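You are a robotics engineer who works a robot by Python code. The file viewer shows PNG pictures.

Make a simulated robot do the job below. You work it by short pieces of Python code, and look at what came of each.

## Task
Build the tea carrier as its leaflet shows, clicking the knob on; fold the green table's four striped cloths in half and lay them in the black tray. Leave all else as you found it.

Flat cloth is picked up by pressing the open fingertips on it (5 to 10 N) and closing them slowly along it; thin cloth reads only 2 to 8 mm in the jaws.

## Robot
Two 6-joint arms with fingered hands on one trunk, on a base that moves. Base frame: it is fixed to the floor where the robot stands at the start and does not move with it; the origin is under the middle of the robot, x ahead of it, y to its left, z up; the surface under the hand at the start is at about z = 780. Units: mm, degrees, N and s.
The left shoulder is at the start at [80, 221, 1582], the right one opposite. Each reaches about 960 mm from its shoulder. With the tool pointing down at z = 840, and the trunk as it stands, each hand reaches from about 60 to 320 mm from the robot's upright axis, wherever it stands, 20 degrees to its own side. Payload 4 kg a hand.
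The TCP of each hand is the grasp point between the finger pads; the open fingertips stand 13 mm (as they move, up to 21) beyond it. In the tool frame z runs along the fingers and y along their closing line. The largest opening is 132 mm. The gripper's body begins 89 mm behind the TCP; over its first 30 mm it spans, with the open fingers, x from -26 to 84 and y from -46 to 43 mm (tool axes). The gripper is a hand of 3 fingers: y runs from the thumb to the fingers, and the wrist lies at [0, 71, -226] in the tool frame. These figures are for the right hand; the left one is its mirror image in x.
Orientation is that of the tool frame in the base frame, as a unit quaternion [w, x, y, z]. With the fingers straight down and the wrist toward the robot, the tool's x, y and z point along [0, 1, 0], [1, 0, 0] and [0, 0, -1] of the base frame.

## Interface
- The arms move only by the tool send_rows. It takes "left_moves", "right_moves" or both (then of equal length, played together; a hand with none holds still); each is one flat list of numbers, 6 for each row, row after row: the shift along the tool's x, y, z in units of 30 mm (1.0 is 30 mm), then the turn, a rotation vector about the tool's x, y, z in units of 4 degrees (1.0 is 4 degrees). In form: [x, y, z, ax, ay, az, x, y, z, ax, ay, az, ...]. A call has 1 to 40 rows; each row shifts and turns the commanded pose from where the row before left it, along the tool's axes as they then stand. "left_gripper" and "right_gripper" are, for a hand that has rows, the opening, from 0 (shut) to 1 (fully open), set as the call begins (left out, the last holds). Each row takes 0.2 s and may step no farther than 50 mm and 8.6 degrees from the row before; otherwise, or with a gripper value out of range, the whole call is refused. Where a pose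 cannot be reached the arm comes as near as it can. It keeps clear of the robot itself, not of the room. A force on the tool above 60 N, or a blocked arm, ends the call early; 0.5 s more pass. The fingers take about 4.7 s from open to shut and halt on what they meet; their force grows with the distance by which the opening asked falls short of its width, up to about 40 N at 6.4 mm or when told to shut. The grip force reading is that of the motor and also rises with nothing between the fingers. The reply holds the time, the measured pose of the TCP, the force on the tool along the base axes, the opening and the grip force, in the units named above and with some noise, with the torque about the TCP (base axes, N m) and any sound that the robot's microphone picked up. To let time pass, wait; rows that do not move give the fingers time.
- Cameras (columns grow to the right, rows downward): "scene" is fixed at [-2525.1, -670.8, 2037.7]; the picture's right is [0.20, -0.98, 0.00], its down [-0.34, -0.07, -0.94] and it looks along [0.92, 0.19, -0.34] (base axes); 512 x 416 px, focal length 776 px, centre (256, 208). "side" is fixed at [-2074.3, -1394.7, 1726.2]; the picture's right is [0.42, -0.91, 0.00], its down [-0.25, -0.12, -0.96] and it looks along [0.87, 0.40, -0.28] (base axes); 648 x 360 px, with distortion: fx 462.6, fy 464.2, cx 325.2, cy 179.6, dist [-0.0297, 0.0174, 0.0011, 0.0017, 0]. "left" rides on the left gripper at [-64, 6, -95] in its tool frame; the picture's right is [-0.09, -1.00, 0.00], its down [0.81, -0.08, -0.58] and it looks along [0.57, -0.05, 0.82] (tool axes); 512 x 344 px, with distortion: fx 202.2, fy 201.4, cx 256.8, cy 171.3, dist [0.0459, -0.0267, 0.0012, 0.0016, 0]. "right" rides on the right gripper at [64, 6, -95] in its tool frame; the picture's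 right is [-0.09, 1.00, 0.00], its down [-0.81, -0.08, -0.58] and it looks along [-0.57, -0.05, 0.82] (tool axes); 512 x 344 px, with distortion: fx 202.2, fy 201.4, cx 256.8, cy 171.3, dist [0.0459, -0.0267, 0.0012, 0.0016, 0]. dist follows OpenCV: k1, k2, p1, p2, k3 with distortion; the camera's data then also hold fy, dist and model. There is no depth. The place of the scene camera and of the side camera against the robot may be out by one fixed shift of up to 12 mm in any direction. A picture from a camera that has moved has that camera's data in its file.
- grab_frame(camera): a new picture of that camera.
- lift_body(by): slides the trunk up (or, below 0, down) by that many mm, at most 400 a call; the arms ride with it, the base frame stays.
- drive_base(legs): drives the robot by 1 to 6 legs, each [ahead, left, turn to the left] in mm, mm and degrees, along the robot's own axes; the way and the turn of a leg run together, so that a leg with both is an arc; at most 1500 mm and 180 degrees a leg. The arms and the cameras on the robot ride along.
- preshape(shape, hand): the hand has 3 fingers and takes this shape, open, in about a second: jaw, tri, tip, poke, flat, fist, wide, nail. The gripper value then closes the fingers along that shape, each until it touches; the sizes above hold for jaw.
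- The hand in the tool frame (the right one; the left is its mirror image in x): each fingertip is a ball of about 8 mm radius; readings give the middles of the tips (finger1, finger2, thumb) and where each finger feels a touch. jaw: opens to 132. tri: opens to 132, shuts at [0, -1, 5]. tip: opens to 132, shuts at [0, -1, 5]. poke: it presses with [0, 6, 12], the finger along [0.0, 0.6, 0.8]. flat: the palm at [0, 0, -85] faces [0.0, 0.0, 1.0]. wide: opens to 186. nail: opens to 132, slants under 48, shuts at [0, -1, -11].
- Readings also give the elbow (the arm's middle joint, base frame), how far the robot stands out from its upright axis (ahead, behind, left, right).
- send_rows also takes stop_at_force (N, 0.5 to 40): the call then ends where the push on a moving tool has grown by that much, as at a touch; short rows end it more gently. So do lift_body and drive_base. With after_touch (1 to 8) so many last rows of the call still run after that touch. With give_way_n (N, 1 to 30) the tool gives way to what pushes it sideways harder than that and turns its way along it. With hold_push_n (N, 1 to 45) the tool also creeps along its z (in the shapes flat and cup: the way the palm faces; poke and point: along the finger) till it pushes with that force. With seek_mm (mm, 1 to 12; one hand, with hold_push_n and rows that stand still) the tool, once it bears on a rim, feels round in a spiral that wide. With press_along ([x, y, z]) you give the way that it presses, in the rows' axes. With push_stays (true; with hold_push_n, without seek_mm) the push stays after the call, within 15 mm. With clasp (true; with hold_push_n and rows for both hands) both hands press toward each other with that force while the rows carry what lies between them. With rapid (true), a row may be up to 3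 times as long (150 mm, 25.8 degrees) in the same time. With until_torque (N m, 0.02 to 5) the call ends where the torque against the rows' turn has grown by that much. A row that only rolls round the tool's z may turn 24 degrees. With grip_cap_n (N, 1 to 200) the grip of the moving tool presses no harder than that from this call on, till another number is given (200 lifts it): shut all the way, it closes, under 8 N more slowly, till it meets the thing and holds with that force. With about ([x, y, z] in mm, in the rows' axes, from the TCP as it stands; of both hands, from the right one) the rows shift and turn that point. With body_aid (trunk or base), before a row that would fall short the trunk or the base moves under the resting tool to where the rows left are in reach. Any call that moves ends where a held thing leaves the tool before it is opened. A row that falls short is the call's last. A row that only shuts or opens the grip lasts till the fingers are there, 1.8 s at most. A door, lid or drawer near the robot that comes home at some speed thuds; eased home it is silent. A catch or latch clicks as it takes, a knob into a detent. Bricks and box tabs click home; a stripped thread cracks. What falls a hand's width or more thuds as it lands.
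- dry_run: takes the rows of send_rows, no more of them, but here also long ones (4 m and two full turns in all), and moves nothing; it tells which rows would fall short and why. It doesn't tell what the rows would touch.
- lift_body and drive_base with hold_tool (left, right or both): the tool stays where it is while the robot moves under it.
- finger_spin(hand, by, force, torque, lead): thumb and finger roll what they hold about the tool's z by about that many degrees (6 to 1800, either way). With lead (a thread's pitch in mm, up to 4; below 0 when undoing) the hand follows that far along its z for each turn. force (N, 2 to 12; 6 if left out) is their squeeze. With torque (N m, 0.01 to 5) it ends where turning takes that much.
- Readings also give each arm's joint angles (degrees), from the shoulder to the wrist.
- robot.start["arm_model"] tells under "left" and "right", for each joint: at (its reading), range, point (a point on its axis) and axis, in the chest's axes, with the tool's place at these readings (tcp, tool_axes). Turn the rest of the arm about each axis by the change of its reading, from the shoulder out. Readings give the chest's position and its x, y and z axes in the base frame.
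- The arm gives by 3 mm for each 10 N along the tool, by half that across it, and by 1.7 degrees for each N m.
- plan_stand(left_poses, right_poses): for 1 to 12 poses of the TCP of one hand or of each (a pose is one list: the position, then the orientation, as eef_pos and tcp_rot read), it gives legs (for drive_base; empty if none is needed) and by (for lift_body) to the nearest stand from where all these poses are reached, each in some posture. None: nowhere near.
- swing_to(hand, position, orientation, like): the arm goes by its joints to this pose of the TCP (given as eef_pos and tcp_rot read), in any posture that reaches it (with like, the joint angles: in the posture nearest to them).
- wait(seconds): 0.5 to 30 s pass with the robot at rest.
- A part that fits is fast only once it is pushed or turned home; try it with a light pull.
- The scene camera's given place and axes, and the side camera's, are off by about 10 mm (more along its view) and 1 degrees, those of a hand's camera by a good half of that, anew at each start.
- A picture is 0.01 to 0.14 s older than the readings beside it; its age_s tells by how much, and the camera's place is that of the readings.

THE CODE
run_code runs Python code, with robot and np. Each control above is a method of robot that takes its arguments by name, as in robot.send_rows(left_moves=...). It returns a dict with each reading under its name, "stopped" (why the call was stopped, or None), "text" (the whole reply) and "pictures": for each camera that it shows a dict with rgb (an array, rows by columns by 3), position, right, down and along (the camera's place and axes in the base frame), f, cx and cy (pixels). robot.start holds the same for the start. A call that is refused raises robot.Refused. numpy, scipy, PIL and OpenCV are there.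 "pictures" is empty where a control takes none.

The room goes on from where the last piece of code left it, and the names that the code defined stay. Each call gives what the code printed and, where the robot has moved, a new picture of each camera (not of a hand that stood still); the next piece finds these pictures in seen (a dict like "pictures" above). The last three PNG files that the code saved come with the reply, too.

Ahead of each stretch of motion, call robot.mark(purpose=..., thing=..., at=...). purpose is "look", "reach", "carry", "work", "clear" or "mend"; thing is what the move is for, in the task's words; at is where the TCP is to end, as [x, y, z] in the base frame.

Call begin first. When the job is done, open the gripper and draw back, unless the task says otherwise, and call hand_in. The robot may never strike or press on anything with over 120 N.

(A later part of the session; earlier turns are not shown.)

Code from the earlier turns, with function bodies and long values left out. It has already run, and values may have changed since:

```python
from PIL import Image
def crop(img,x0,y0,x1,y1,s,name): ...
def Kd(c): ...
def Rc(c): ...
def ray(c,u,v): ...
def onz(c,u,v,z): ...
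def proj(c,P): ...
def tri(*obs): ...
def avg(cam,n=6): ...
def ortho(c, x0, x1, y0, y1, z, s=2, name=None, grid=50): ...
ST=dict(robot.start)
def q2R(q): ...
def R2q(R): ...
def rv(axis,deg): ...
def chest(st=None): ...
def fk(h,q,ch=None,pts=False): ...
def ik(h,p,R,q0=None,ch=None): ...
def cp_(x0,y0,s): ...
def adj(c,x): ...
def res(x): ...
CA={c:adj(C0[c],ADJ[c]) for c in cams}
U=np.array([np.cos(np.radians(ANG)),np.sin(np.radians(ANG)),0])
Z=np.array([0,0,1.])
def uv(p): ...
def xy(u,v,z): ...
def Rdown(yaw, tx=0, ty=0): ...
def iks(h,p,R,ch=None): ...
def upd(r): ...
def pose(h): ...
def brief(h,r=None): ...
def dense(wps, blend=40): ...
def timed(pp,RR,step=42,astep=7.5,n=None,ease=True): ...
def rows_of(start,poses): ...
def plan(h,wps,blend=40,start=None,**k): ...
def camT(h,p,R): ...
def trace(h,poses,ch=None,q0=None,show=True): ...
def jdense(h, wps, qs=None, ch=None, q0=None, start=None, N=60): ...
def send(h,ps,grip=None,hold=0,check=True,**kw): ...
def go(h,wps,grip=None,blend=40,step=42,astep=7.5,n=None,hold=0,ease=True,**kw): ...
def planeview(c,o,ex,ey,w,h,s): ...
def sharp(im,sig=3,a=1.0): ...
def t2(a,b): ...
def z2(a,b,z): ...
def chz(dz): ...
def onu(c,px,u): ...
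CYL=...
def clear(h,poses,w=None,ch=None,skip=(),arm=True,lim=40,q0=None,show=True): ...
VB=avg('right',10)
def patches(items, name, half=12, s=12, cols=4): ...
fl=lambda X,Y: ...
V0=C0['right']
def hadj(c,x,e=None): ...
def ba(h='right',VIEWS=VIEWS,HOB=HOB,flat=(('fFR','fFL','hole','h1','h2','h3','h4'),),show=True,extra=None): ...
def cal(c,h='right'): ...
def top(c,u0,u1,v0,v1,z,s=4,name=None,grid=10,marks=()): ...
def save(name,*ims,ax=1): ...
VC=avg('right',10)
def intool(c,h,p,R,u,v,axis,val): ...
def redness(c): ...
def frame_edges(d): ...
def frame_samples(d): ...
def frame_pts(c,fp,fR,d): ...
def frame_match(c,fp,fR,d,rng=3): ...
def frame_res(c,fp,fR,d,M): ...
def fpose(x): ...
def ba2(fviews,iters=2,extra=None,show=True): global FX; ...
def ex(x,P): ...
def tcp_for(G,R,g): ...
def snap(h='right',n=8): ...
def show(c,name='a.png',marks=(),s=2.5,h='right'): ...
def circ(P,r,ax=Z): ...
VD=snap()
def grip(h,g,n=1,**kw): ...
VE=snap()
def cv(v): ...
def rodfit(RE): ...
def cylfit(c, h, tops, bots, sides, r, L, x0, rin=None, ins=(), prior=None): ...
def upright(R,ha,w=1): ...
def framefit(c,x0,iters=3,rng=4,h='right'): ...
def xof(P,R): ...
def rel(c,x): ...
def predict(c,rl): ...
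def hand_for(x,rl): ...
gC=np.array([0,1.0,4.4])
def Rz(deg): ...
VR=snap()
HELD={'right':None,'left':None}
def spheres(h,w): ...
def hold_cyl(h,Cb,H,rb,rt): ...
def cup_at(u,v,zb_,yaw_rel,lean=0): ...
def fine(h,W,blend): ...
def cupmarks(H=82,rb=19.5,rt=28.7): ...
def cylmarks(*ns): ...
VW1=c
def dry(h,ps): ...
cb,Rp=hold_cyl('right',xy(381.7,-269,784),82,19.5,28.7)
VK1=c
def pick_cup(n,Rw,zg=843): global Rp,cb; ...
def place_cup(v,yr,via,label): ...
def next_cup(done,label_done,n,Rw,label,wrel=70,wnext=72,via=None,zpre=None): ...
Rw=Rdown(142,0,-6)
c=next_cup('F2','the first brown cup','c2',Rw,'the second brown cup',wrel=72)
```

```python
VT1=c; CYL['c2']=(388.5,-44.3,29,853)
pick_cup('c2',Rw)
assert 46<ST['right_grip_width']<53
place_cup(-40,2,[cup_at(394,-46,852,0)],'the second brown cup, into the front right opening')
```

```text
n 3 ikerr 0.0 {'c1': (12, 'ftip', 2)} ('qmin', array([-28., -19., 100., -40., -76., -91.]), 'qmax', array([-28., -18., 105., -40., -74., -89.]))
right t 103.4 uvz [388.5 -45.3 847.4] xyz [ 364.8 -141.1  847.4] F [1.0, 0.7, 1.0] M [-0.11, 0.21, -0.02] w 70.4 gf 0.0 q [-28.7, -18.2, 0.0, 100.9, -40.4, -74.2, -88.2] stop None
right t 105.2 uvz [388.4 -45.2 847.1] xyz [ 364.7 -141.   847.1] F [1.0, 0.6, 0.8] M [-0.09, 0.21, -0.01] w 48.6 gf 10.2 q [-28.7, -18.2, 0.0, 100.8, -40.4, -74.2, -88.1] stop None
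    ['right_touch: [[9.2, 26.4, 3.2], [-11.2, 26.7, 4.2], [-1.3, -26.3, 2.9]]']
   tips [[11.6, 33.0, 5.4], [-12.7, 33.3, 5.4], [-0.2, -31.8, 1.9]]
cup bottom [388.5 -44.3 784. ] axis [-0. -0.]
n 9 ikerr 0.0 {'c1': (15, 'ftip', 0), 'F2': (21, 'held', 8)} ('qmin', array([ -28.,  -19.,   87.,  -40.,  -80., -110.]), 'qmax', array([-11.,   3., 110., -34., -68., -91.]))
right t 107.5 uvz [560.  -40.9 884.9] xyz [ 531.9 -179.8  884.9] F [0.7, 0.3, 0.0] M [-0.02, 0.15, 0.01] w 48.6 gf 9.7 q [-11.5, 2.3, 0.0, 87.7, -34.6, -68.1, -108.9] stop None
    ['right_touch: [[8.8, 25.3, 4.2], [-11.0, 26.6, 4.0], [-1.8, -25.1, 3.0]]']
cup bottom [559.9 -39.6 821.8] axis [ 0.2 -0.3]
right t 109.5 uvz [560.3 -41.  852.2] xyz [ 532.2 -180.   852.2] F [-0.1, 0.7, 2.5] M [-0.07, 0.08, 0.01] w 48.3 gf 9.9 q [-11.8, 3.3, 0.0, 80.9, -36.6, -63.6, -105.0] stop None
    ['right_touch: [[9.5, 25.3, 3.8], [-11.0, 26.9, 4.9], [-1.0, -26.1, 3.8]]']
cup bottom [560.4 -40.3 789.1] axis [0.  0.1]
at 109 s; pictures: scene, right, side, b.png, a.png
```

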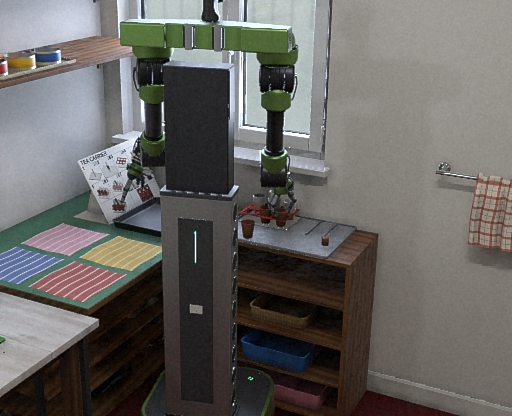

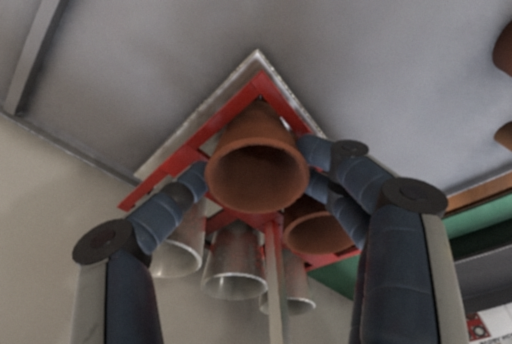

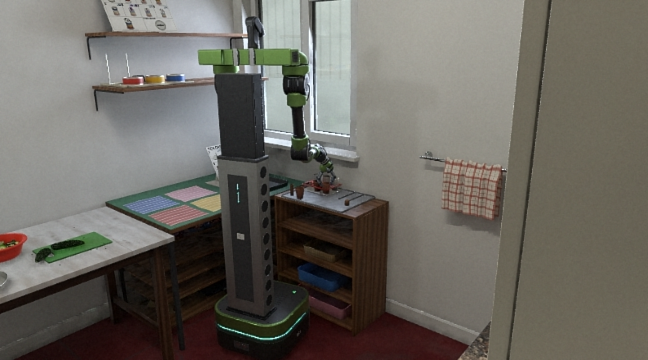

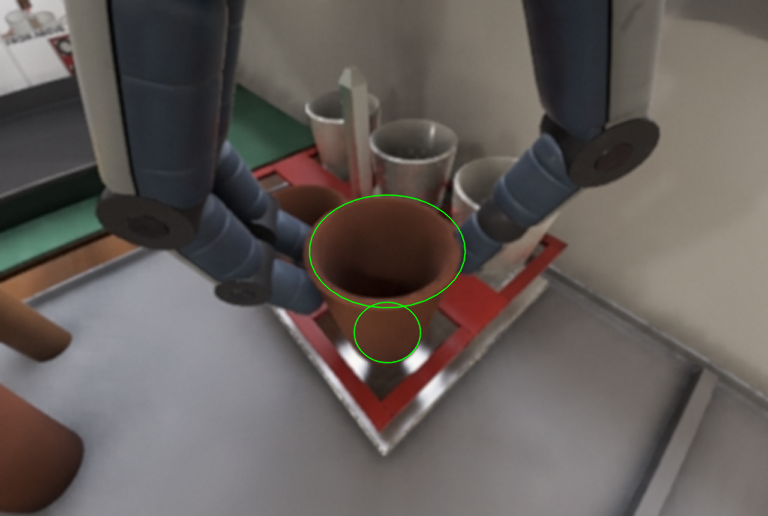

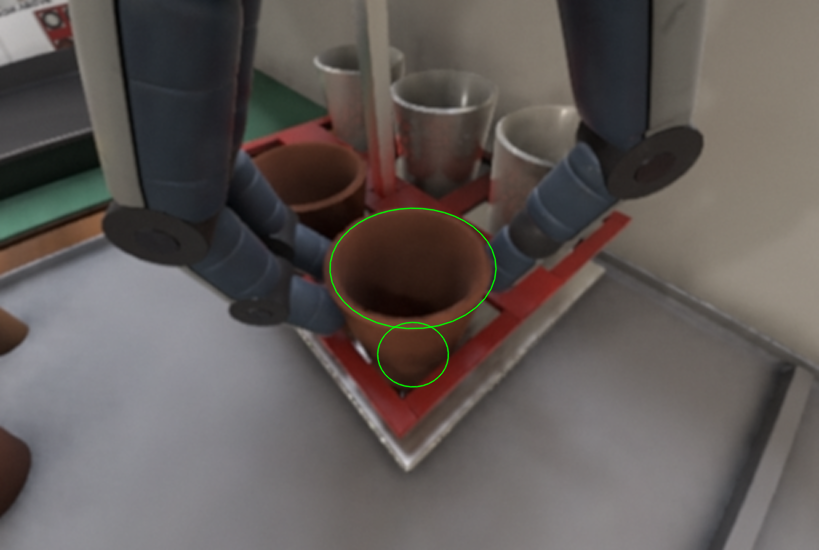

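```python
def cylmarks(*ns):
    c=cal(camT('right',*pose('right'))); out=[]
    for n in ns:
        P=xy(*CYL[n][:2],CYL[n][3]); q=(P-c['position'])@Rc(c)
        if q[2]>20 and np.hypot(q[0],q[1])/q[2]<1.4: out.append(circ(P,CYL[n][2]-.3))
    return out
Rw=Rdown(141,0,-6)
c=next_cup('F3','the second brown cup','c1',Rw,'the third brown cup',wrel=70,wnext=70)
```

```text
n 7 ikerr 0.0 {'B3': (24, 'ttip', 0), 'F2': (14, 'ftip', 0), 'F3': (7, 'ttip', 0), 'c1': (19, 'ftip', 5)} ('qmin', array([ -39.,  -10.,   84.,  -40.,  -87., -107.]), 'qmax', array([-12.,   3., 101., -36., -66., -85.]))
every row is in reach
right t 110.6 uvz [560.2 -40.9 851. ] xyz [ 532.1 -179.9  851. ] F [0.4, 0.6, 0.4] M [-0.09, 0.1, 0.0] w 67.7 gf 0.1 q [-11.8, 3.3, 0.0, 80.7, -36.7, -63.5, -104.8] stop None
   tips [[12.2, 41.9, 5.7], [-11.8, 42.6, 4.9], [-0.6, -42.6, 3.7]]
right t 112.7 uvz [389.2  31.9 886.9] xyz [384.8 -66.6 886.9] F [0.7, 1.0, 0.9] M [-0.13, 0.15, -0.05] w 68.0 gf 0.1 q [-39.1, -10.6, 0.0, 101.2, -40.3, -87.3, -84.4] stop None
at 113 s; pictures: scene, right, side, a.png
```

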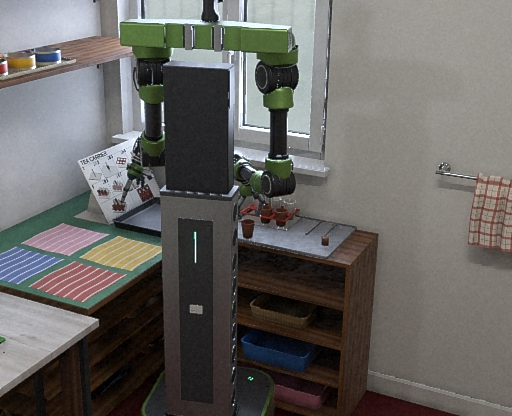

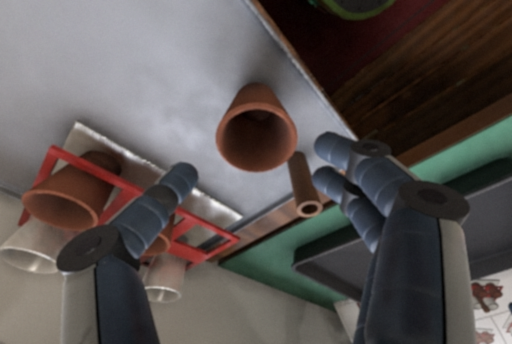

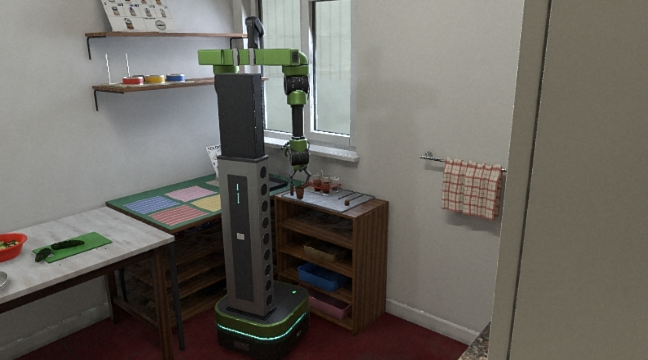

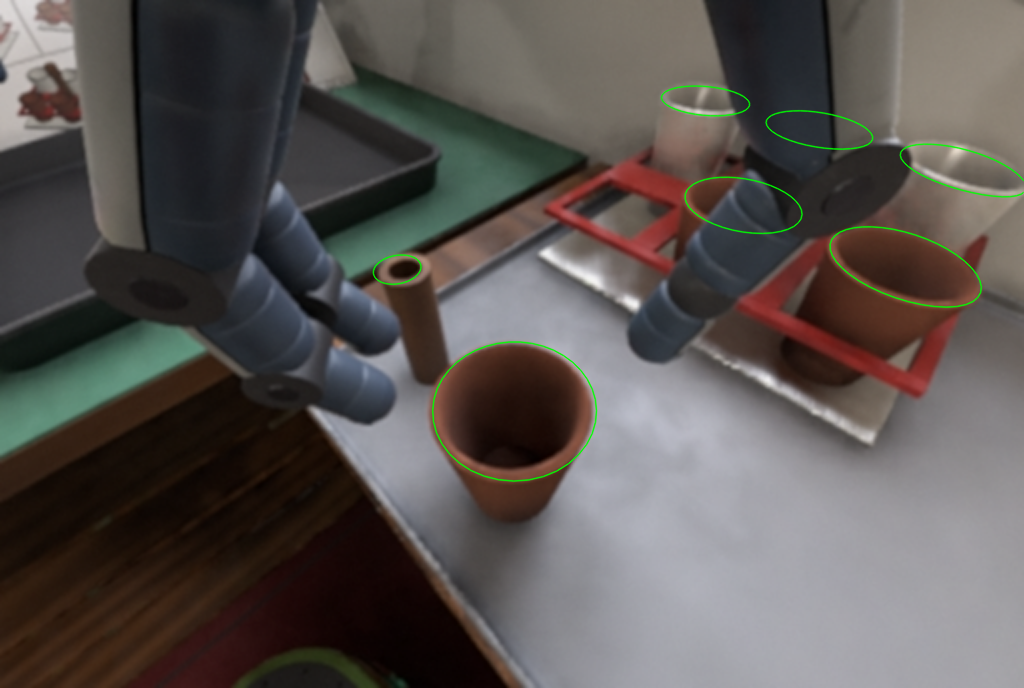

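```python
VT2=c; CYL['c1']=(388,33.7,29,853)
pick_cup('c1',Rw)
assert 46<ST['right_grip_width']<53
place_cup(105.5,2,[cup_at(394,35,852,0)],'the third brown cup, into the front left opening')
P,e=tri((cal(VT2),511-(405/2-.5),343-(269/2-.5)),(cal(VW1),511-(144/2-.5),343-(499/2-.5)),(cal(VR),*fl(188,479)),(cal(VT1),511-(322/2-.5),343-(203/2-.5)))
print('tube top',uv(P),e); TB=P
save('c.png',top(cal(VW1),385,425,100,140,P[2],12,grid=5,marks=[(*uv(P)[:2],11.5)]),top(cal(VT2),385,425,100,140,P[2],12,grid=5,marks=[(*uv(P)[:2],11.5)]))
```

```text
n 3 ikerr 0.0 {} ('qmin', array([-39., -10.,  93., -41., -85., -83.]), 'qmax', array([-39.,  -9.,  98., -40., -82., -80.]))
right t 113.7 uvz [388.4  32.9 847.1] xyz [384.3 -65.4 847.1] F [0.9, 0.1, 0.6] M [-0.01, 0.18, -0.02] w 68.0 gf 0.0 q [-39.2, -9.4, 0.0, 93.4, -40.6, -82.5, -80.2] stop None
right t 115.5 uvz [388.4  32.7 846.6] xyz [384.2 -65.6 846.6] F [0.9, 0.0, 0.9] M [0.0, 0.2, -0.02] w 49.0 gf 9.3 q [-39.2, -9.4, 0.0, 93.4, -40.6, -82.5, -80.1] stop None
    ['right_touch: [[9.1, 25.8, 4.5], [-11.3, 27.9, 4.7], [-0.6, -24.9, 2.3]]']
   tips [[11.9, 32.2, 4.8], [-12.8, 33.4, 4.8], [0.0, -33.1, 2.6]]
cup bottom [388.   33.7 784. ] axis [-0. -0.]
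n 10 ikerr 0.0 {'F2': (19, 'held', 7), 'rod': (17, 'tPIP', 9)} ('qmin', array([-38., -10.,  69., -40., -89., -95.]), 'qmax', array([-27.,  16., 102., -39., -75., -82.]))
right t 118.0 uvz [560.9 103.7 885.3] xyz [569.  -40.  885.3] F [0.4, 0.9, 0.0] M [-0.15, 0.08, -0.01] w 49.0 gf 10.4 q [-27.4, 15.9, 0.0, 70.3, -39.4, -75.4, -92.3] stop None
    ['right_touch: [[8.9, 26.2, 4.7], [-11.6, 28.2, 3.6], [-0.9, -25.3, 2.6]]']
cup bottom [560.4 104.7 822.7] axis [0.1 0. ]
right t 120.4 uvz [561.3 105.2 851.9] xyz [569.8 -38.7 851.9] F [0.1, 1.2, 1.4] M [-0.16, 0.1, -0.02] w 49.0 gf 9.8 q [-27.5, 17.6, 0.0, 62.2, -40.6, -70.5, -87.9] stop stopped in row 6 (right hand): the force on the tool changed by as much as was asked; the commanded pose now lies on the row's line, as far along as the tool got
    ['right_touch: [[9.5, 25.9, 4.1], [-11.1, 27.1, 3.4], [-1.4, -26.1, 2.6]]']
cup bottom [560.8 106.3 789.3] axis [ 0.1 -0.1]
tube top [401.3 115.8 859.6] [0.3, 0.2, 0.3, 0.5]
at 120 s; pictures: scene, right, side, b.png, a.png, c.png
```

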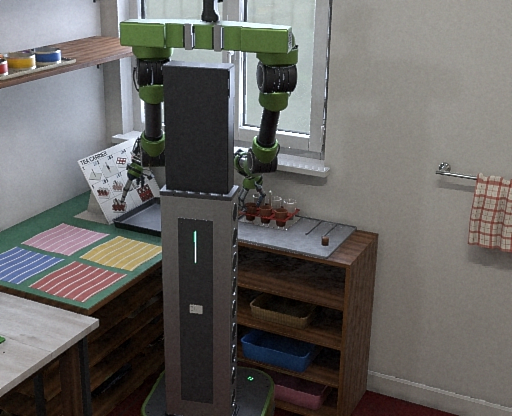

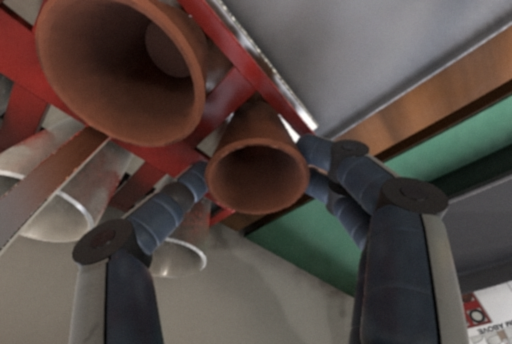

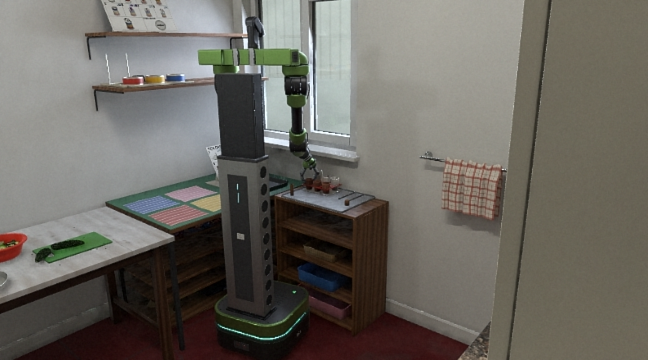

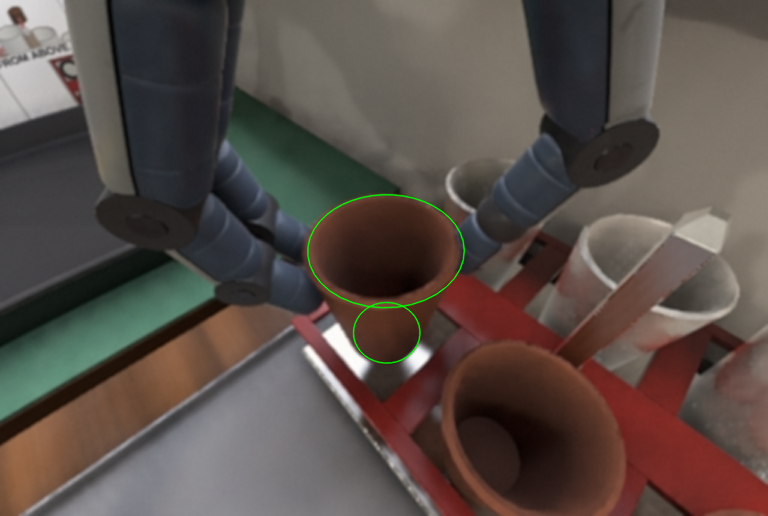

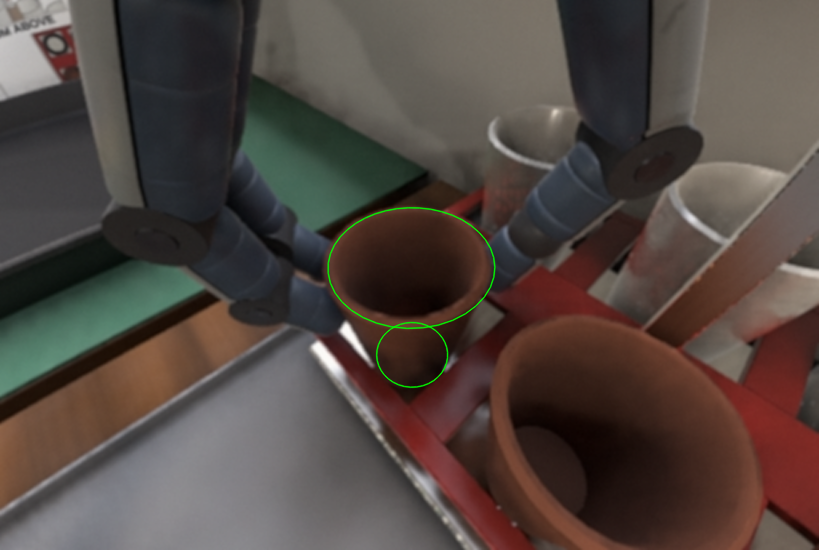

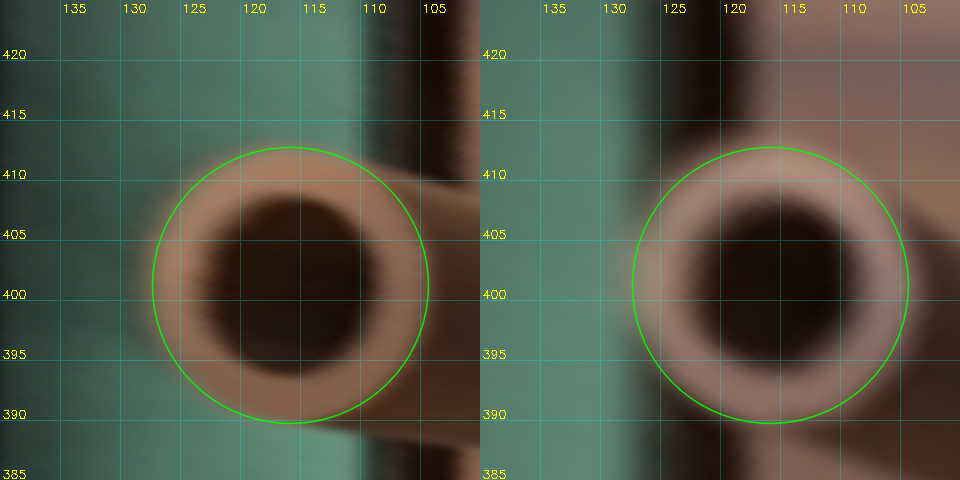

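```python
CYL['tube']=(401.3,115.8,11.5,859.6)
Rt=Rdown(115,0,-12); gT=np.array([0,2.4,4.4])
HELD['right']=None; p,R=pose('right'); B=uv(p+R@cb); CYL['F1']=(B[0],B[1],29,858)
clear('right',[(tcp_for(xy(604.5,33.1,z),Rt,gT),Rt) for z in range(1005,885,-10)],w=20,skip=('rod',))
W=[(p+34*Z-3*U,R),(tcp_for(xy(401.3,115.8,882),Rt,gT),Rt)]
ps=plan('right',W,blend=18,step=32)
b,e=clear('right',ps,w=66,lim=25); d_=dry('right',ps+[(tcp_for(xy(401.3,115.8,845),Rt,gT),Rt)]); print(d_)
assert e<1 and min(x[0] for x in b.values())>2 and 'short' not in d_
robot.mark(purpose='clear',thing='the third brown cup',at=W[0][0].tolist())
grip('right',68/132,1)
ps=plan('right',W,blend=18,step=32)
send('right',ps[:2])
robot.mark(purpose='reach',thing='the brown tube of the tea carrier',at=tcp_for(xy(401.3,115.8,845),Rt,gT).tolist())
go('right',W[1:],grip=42/132,step=36)
c=snap(n=6); show(c,marks=cylmarks(*[k for k in CYL if k!='rod']),s=2)
```

```text
n 12 ikerr 0.0 {'sill': (27, 'tPIP', 2), 'B2': (18, 'ttip', 11), 'F2': (25, 'ftip', 11), 'B1': (38, 'ftip', 11), 'B3': (35, 'ttip', 11)} ('qmin', array([-19.,  15.,  71., -42., -98., -86.]), 'qmax', array([-19.,  16.,  90., -41., -85., -74.]))
n 8 ikerr 0.0 {'frame': (23, 'ftip', 0), 'rod': (16, 'tPIP', 0), 'B1': (24, 'ttip', 0), 'F2': (19, 'ttip', 0), 'F1': (4, 'ttip', 0), 'tube': (15, 'ftip', 5)} ('qmin', array([ -46.,    3.,   65.,  -41., -103.,  -90.]), 'qmax', array([-27.,  17.,  86., -39., -72., -55.]))
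every row is in reach
right t 121.6 uvz [560.7 104.4 851.3] xyz [569.  -39.3 851.3] F [0.3, 1.0, 0.6] M [-0.15, 0.08, -0.02] w 66.3 gf 0.0 q [-27.5, 17.5, 0.0, 62.3, -40.7, -70.5, -87.9] stop None
   tips [[12.2, 40.6, 4.4], [-12.4, 42.2, 6.0], [0.1, -42.1, 3.4]]
right t 122.6 uvz [544.3 105.9 885.6] xyz [553.5 -33.8 885.6] F [1.0, 0.7, 0.2] M [-0.09, 0.19, -0.05] w 66.3 gf 0.1 q [-29.2, 14.2, 0.0, 72.6, -40.1, -77.9, -89.1] stop None
right t 124.3 uvz [401.8 113.7 886.9] xyz [417.5   9.5 886.9] F [0.9, 1.1, -0.6] M [-0.15, 0.17, -0.06] w 43.5 gf 0.0 q [-46.4, 3.3, 0.0, 86.1, -39.2, -104.0, -54.4] stop None
at 124 s; pictures: scene, right, side, a.png
```

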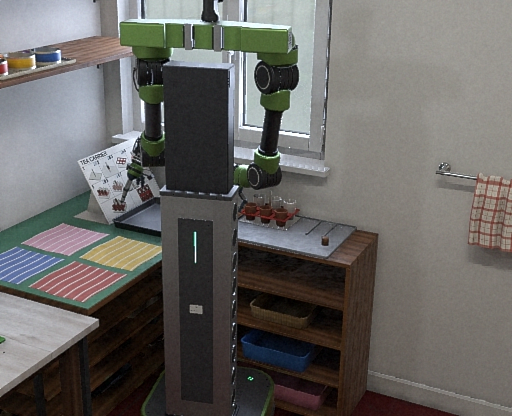

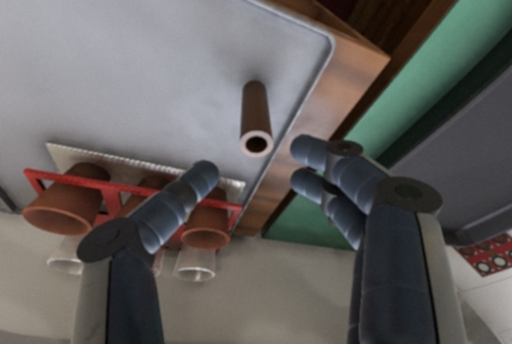

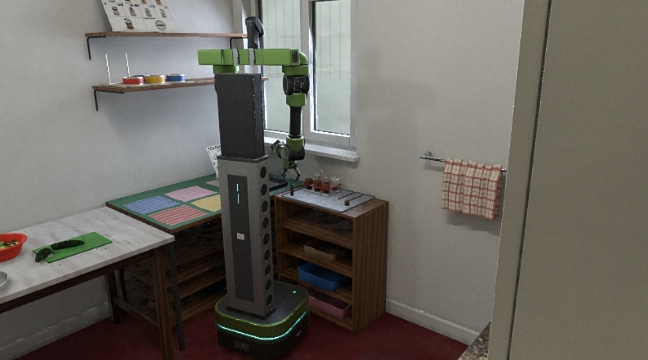

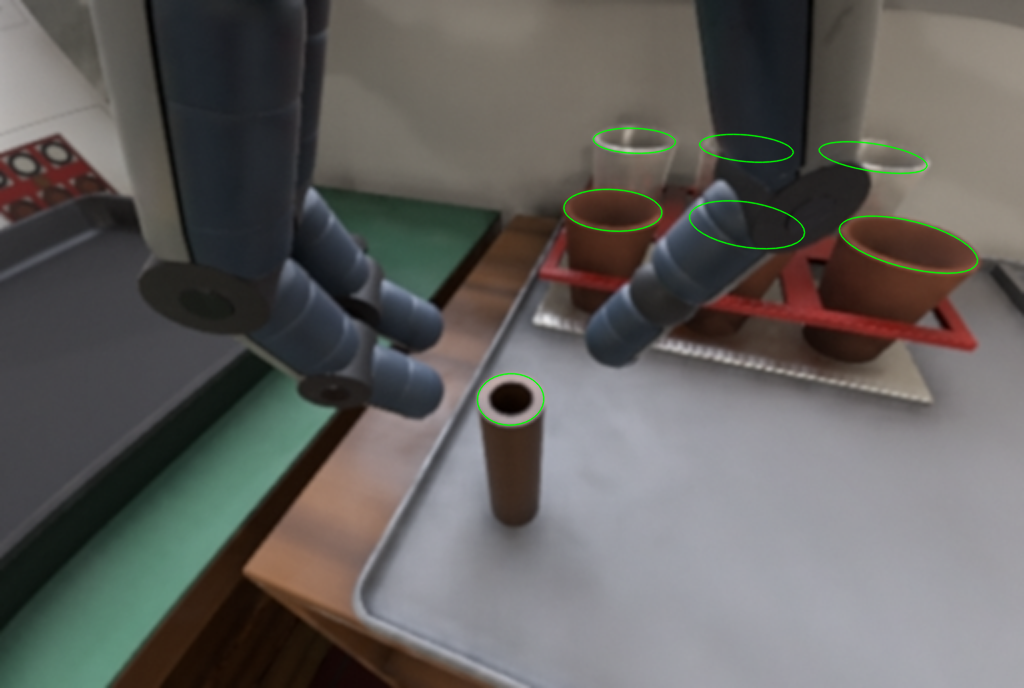

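```python
go('right',[(tcp_for(xy(401.3,115.8,845),Rt,gT),Rt)],step=14)
VX0=snap(n=8)
grip('right',0,2,grip_cap_n=12)
VX=snap(n=8)
mk=[circ(xy(401.3,115.8,859.6),11.5),circ(xy(401.3,115.8,784),11.5)]
patches([(VX0,257,150,'open',proj(cal(VX0),np.r_[mk[0][::4],mk[1][::4]])),(VX,257,150,'shut',proj(cal(VX),np.r_[mk[0][::4],mk[1][::4]]))],'a.png',half=64,s=5,cols=2)
```

```text
right t 125.7 uvz [401.7 113.8 849.6] xyz [417.4   9.6 849.6] F [-0.2, 0.2, 0.9] M [0.01, 0.02, 0.02] w 43.5 gf 0.0 q [-46.4, 4.5, 0.0, 78.5, -38.4, -99.0, -50.2] stop None
right t 127.6 uvz [401.8 113.8 849.1] xyz [417.5   9.6 849.1] F [0.1, 0.4, 0.9] M [-0.01, 0.07, 0.0] w 17.3 gf 11.4 q [-46.4, 4.5, 0.0, 78.4, -38.3, -98.9, -50.2] stop None
    ['right_touch: [[7.6, 10.8, 5.0], [-7.9, 11.6, 4.1], [-0.7, -8.9, 2.8]]']
   tips [[12.4, 15.1, 3.8], [-12.3, 16.3, 4.5], [-0.3, -15.3, 3.4]]
at 128 s; pictures: scene, right, side, a.png
```

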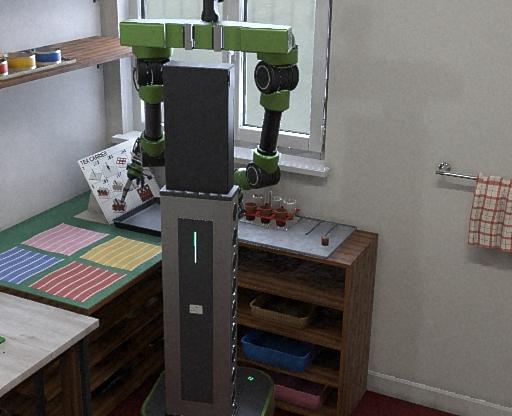

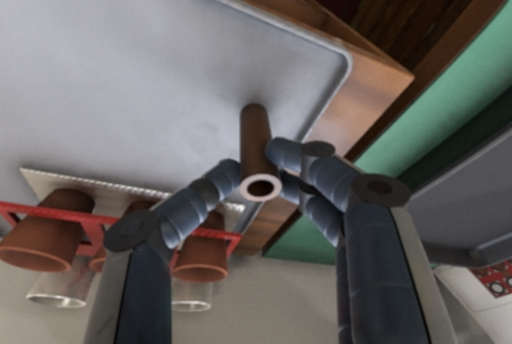

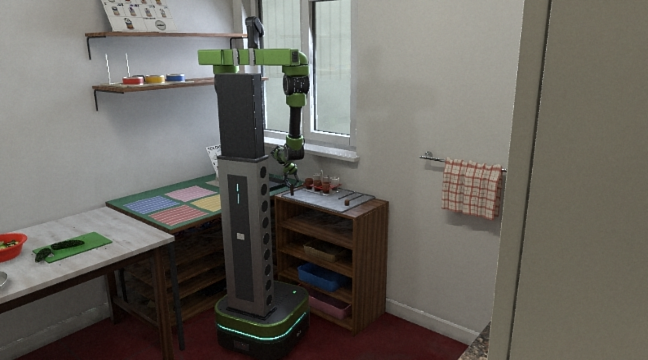

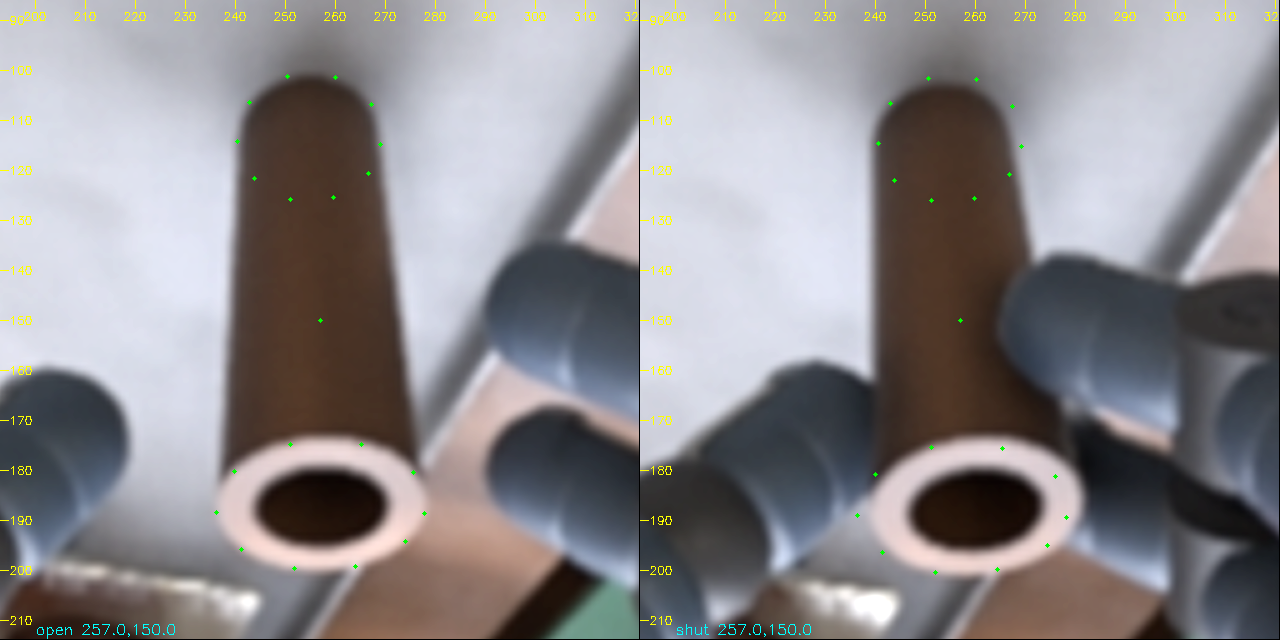

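```python
del CYL['tube']
cb,Rp=hold_cyl('right',xy(401.3,115.8,784),75.6,11.5,11.5)
p,R=pose('right')
# first estimate of the lean from the two pictures
hb=cb+np.array([-1.2,-1.2,0]); ht=R.T@(xy(401.3,115.8,859.6)-p)+np.array([0,1.7,0]); ha=(ht-hb)/np.linalg.norm(ht-hb)
R2=upright(Rz(-5)@R,ha)
robot.mark(purpose='carry',thing='the brown tube, onto the rod',at=tcp_for(xy(604.5,33.1,829),R2,hb).tolist())
ps=plan('right',[(p+90*Z+8*U,R),(tcp_for(xy(545,57,945),R2,hb),R2),(tcp_for(xy(604.5,33.1,941),R2,hb),R2)],blend=[70,40],step=36)
b,e=clear('right',ps,lim=30,skip=('shelf',)); assert e<1 and min(x[0] for x in b.values())>8
send('right',ps)
VY=snap(n=12); p,R=pose('right'); print('bottom',uv(p+R@hb))
mk=np.r_[circ(p+R@hb,11.5,R@ha)[::4],circ(p+R@ht,11.5,R@ha)[::4],[xy(599.5,38.1,916.8),xy(599.5,28.1,916.8),xy(609.5,28.1,916.8)]]
patches([(VY,257,145,'tube',proj(cal(VY),mk))],'a.png',half=64,s=9,cols=1)
```

```text
n 10 ikerr 0.0 {'rod': (18, 'held', 9)} ('qmin', array([ -46.,    4.,   82.,  -41., -109.,  -83.]), 'qmax', array([ -18.,   18.,   96.,  -39., -101.,  -53.]))
right t 130.2 uvz [ 604.8   29.9 1006.8] xyz [ 593.  -122.5 1006.8] F [0.9, 1.2, 0.0] M [-0.18, 0.17, -0.05] w 17.0 gf 12.2 q [-18.6, 17.0, 0.0, 88.9, -40.1, -101.7, -82.9] stop None
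    ['right_touch: [[6.5, 10.2, 5.3], [-8.3, 11.6, 4.1], [-1.4, -9.1, 2.8]]']
bottom [604.4  33.3 942. ]
at 130 s; pictures: scene, right, side, a.png
```

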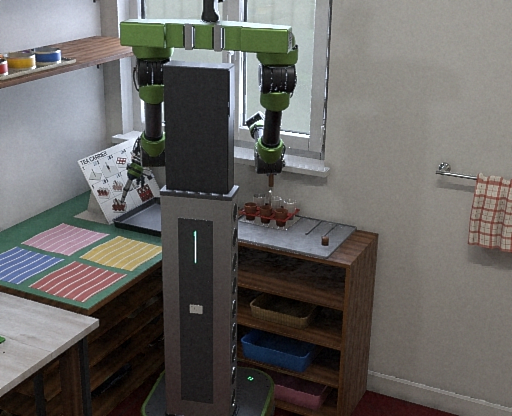

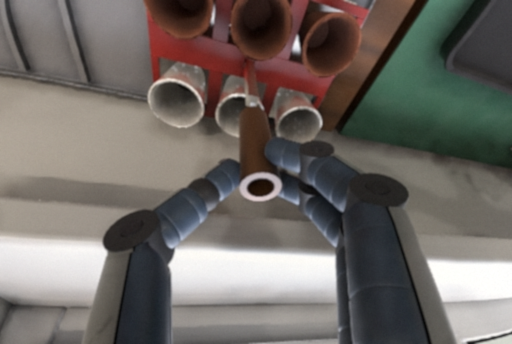

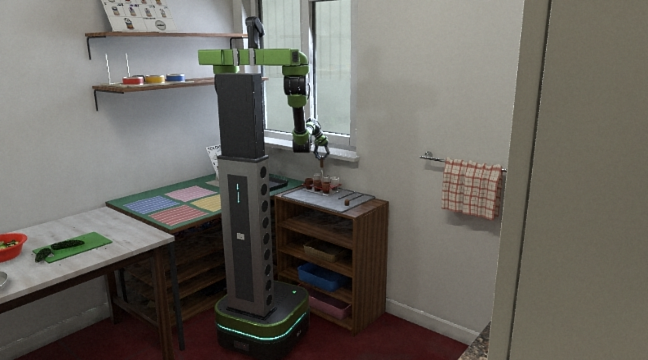

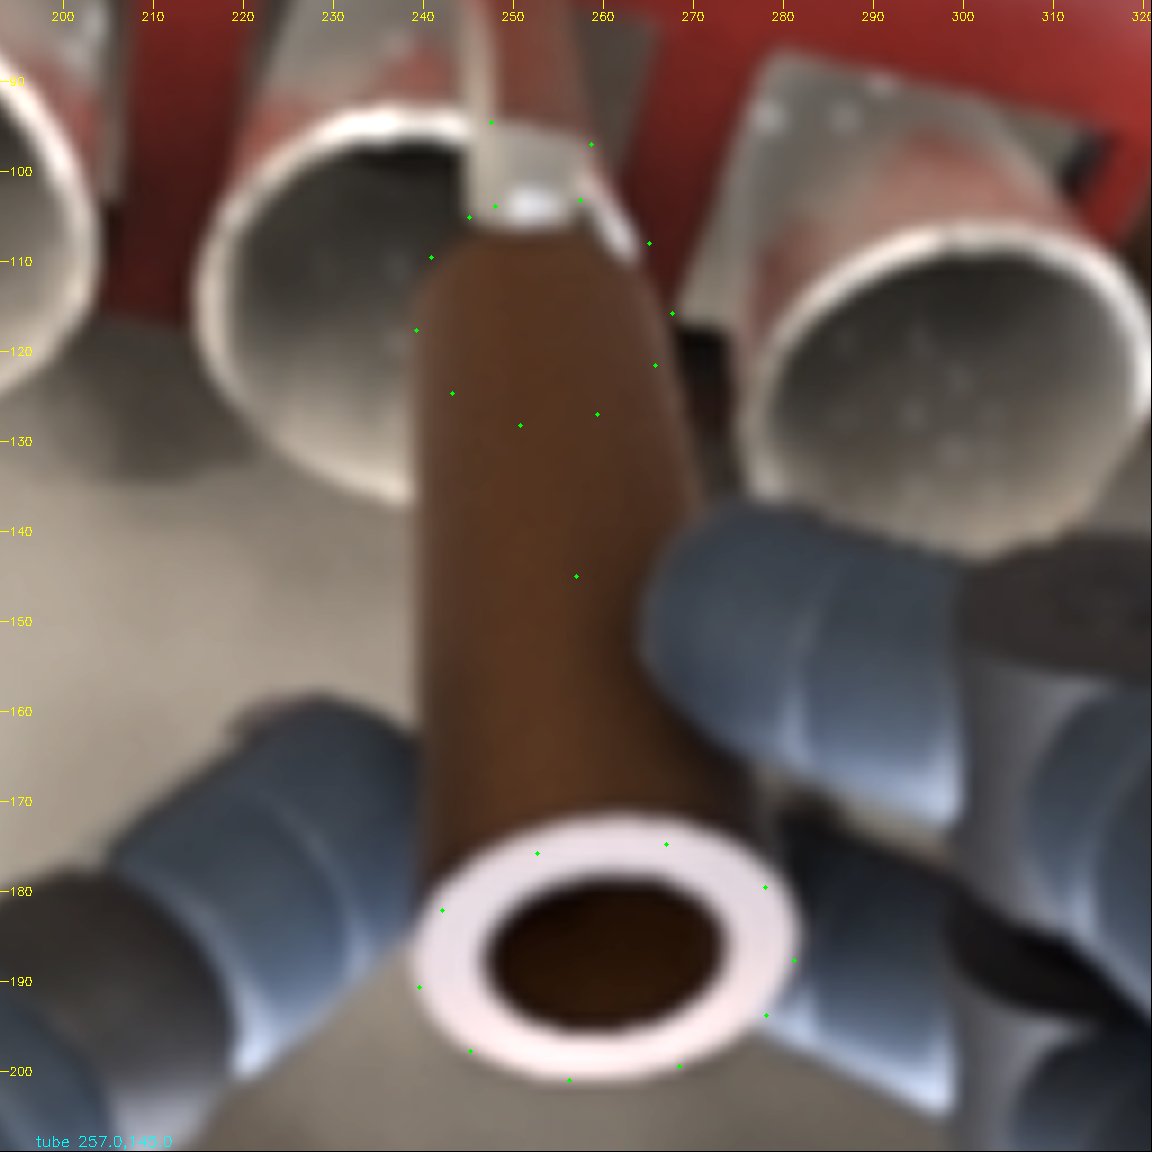

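```python
T0=p+R@ht
tops=[(239.4,187.5),(281.3,185),(261,171.8),(258,200.7),(246.3,176.2),(275.7,175.3),(273.7,197.2),(244.3,197.2)]
ins=[(246.5,187.7),(274.3,186),(261,178.0),(259,196.3)]
bots=[(252,106.6),(245,108.2),(241,112.3),(259.5,107.7),(264,111.5)]; sides=[(239,120),(239.3,140),(239.5,158),(268,121),(271,136)]
Ts,As=cylfit(VY,'right',tops,bots,sides,11.6,75.6,T0,7.5,ins,prior=lambda T,a:[(T[2]-T0[2]-.7)/.5])
print(uv(T0),'grip point in tool',R.T@(Ts-15*As-p))
S3={k:avg(k,12) for k in ['scene','side']}
patches([(S3['side'],322,163,'side',proj(CA['side'],[Ts,Ts-75.6*As,xy(604.5,33.1,923)]))],'a.png',half=20,s=20,cols=1)
```

```text
cyl top [ 602.9   32.9 1017.5] tilt [-3.7 -0.6] bottom [607.8  33.7 942.1] res [-0.5 -0.8  0.1 -1.1  0.3  0.1  0.3  0.6  0.4  0.1 -0.9 -0.4 -0.6  1.2  0.4 -0.2 -1.1 -0.6 -1.  -1.1  0.3 -0.3 -0.9 -0.2 -1.2]
[ 604.1   33.1 1017.4] grip point in tool [0.6 3.1 4.3]
at 130 s; pictures: a.png
```

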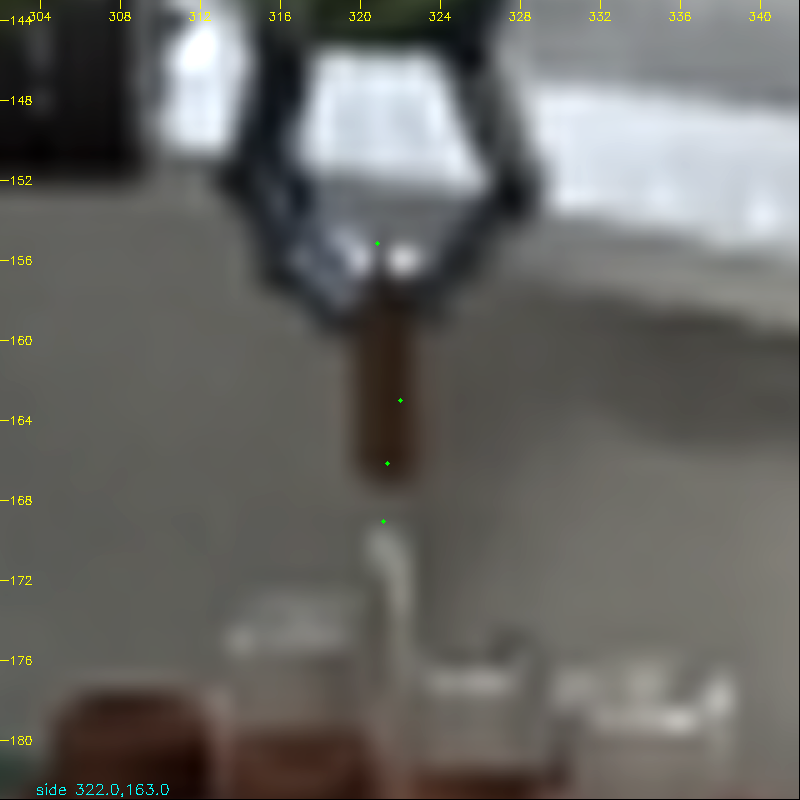

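```python
hb=R.T@(Ts-75.6*As-p); ha=R.T@As; R3=upright(R,ha,0.95)
HELD['right']=None
W=[(tcp_for(xy(604.5,33.1,932),R3,hb),R3),(tcp_for(xy(604.5,33.1,827.5),R3,hb),R3)]
ps=plan('right',W,blend=4,step=6,ease=False,astep=2)
b,e=clear('right',ps,lim=30,skip=('rod',)); assert e<1 and min(x[0] for x in b.values())>8
robot.mark(purpose='work',thing='the brown tube, slid down the rod',at=W[1][0].tolist())
send('right',ps,stop_at_force=4)
c=snap(); p,R=pose('right'); print('bottom',uv(p+R@hb)); show(c,s=2)
```

```text
n 20 ikerr 0.0 {'sill': (16, 'tab', 14), 'B2': (12, 'ttip', 19), 'F2': (20, 'ftip', 19)} ('qmin', array([ -18.,   18.,   66.,  -39., -102.,  -84.]), 'qmax', array([-18.,  20.,  86., -38., -88., -73.]))
right t 135.3 uvz [605.   29.8 893.4] xyz [ 593.2 -122.6  893.4] F [1.0, 1.0, 2.9] M [-0.11, 0.18, -0.03] w 17.0 gf 12.0 q [-17.9, 19.4, 0.0, 67.0, -37.8, -88.8, -72.8] stop None
    ['right_touch: [[6.7, 10.6, 4.9], [-7.9, 10.2, 4.1], [-0.7, -9.2, 3.2]]']
bottom [604.1  33.  828.6]
at 135 s; pictures: scene, right, side, a.png
```

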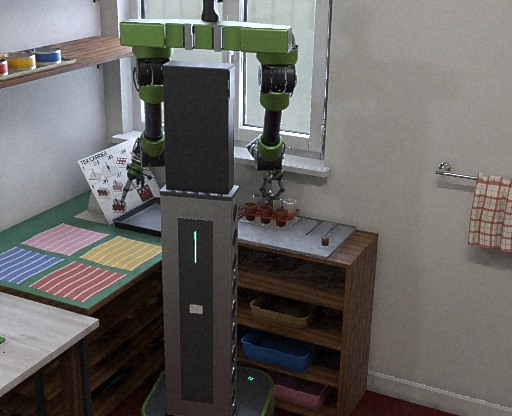

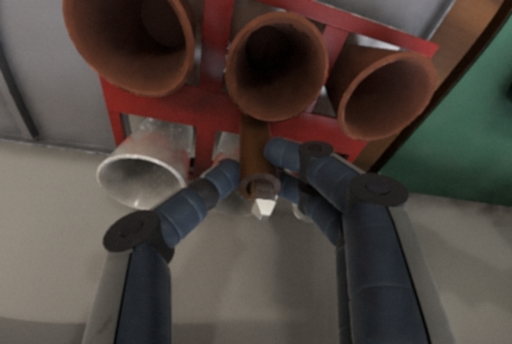

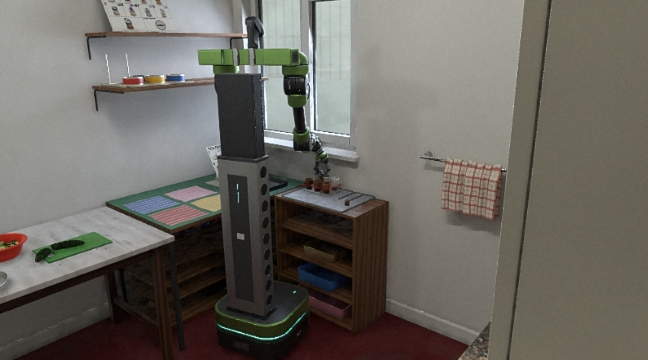

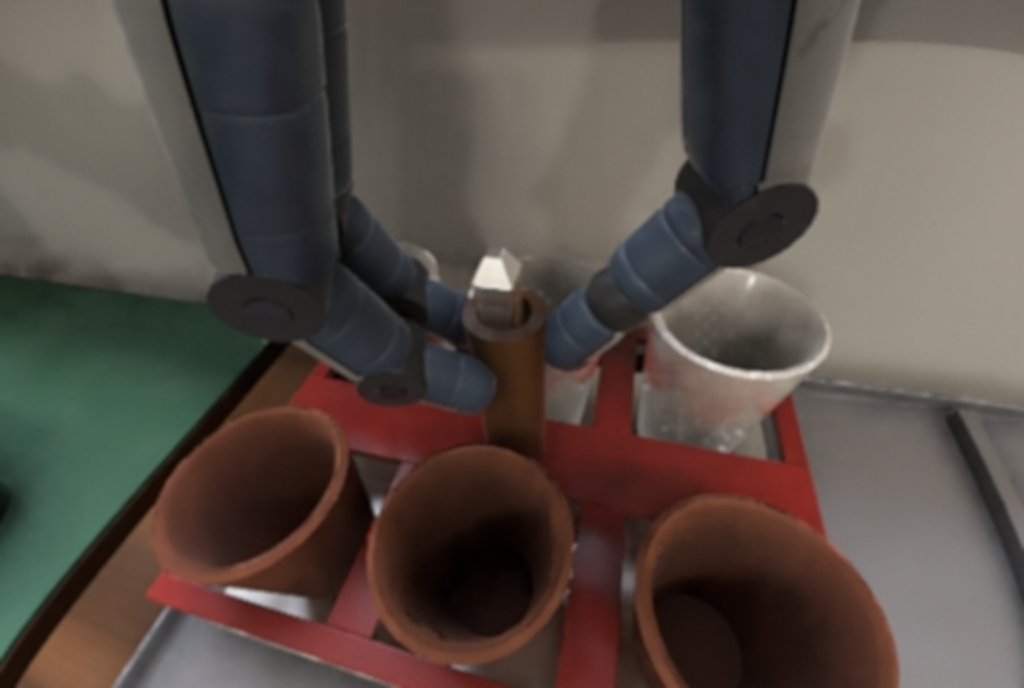

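```python
ims=[top(cal(c),440,500,-310,-250,814,6,grid=10,marks=[(467,-277,14.5)]) for c in (VE,VB,VK1,V0,VC,VD)]
Image.fromarray(np.vstack([np.hstack(ims[:3]),np.hstack(ims[3:])])).save('a.png')
patches([(VE,118,113,'knob',proj(cal(VE),np.r_[circ(xy(467,-277,814),14.5)[::3],circ(xy(467,-277,784),14.5)[::3]]))],'b.png',half=56,s=9,cols=1)
```

```text
at 135 s; pictures: a.png, b.png
```

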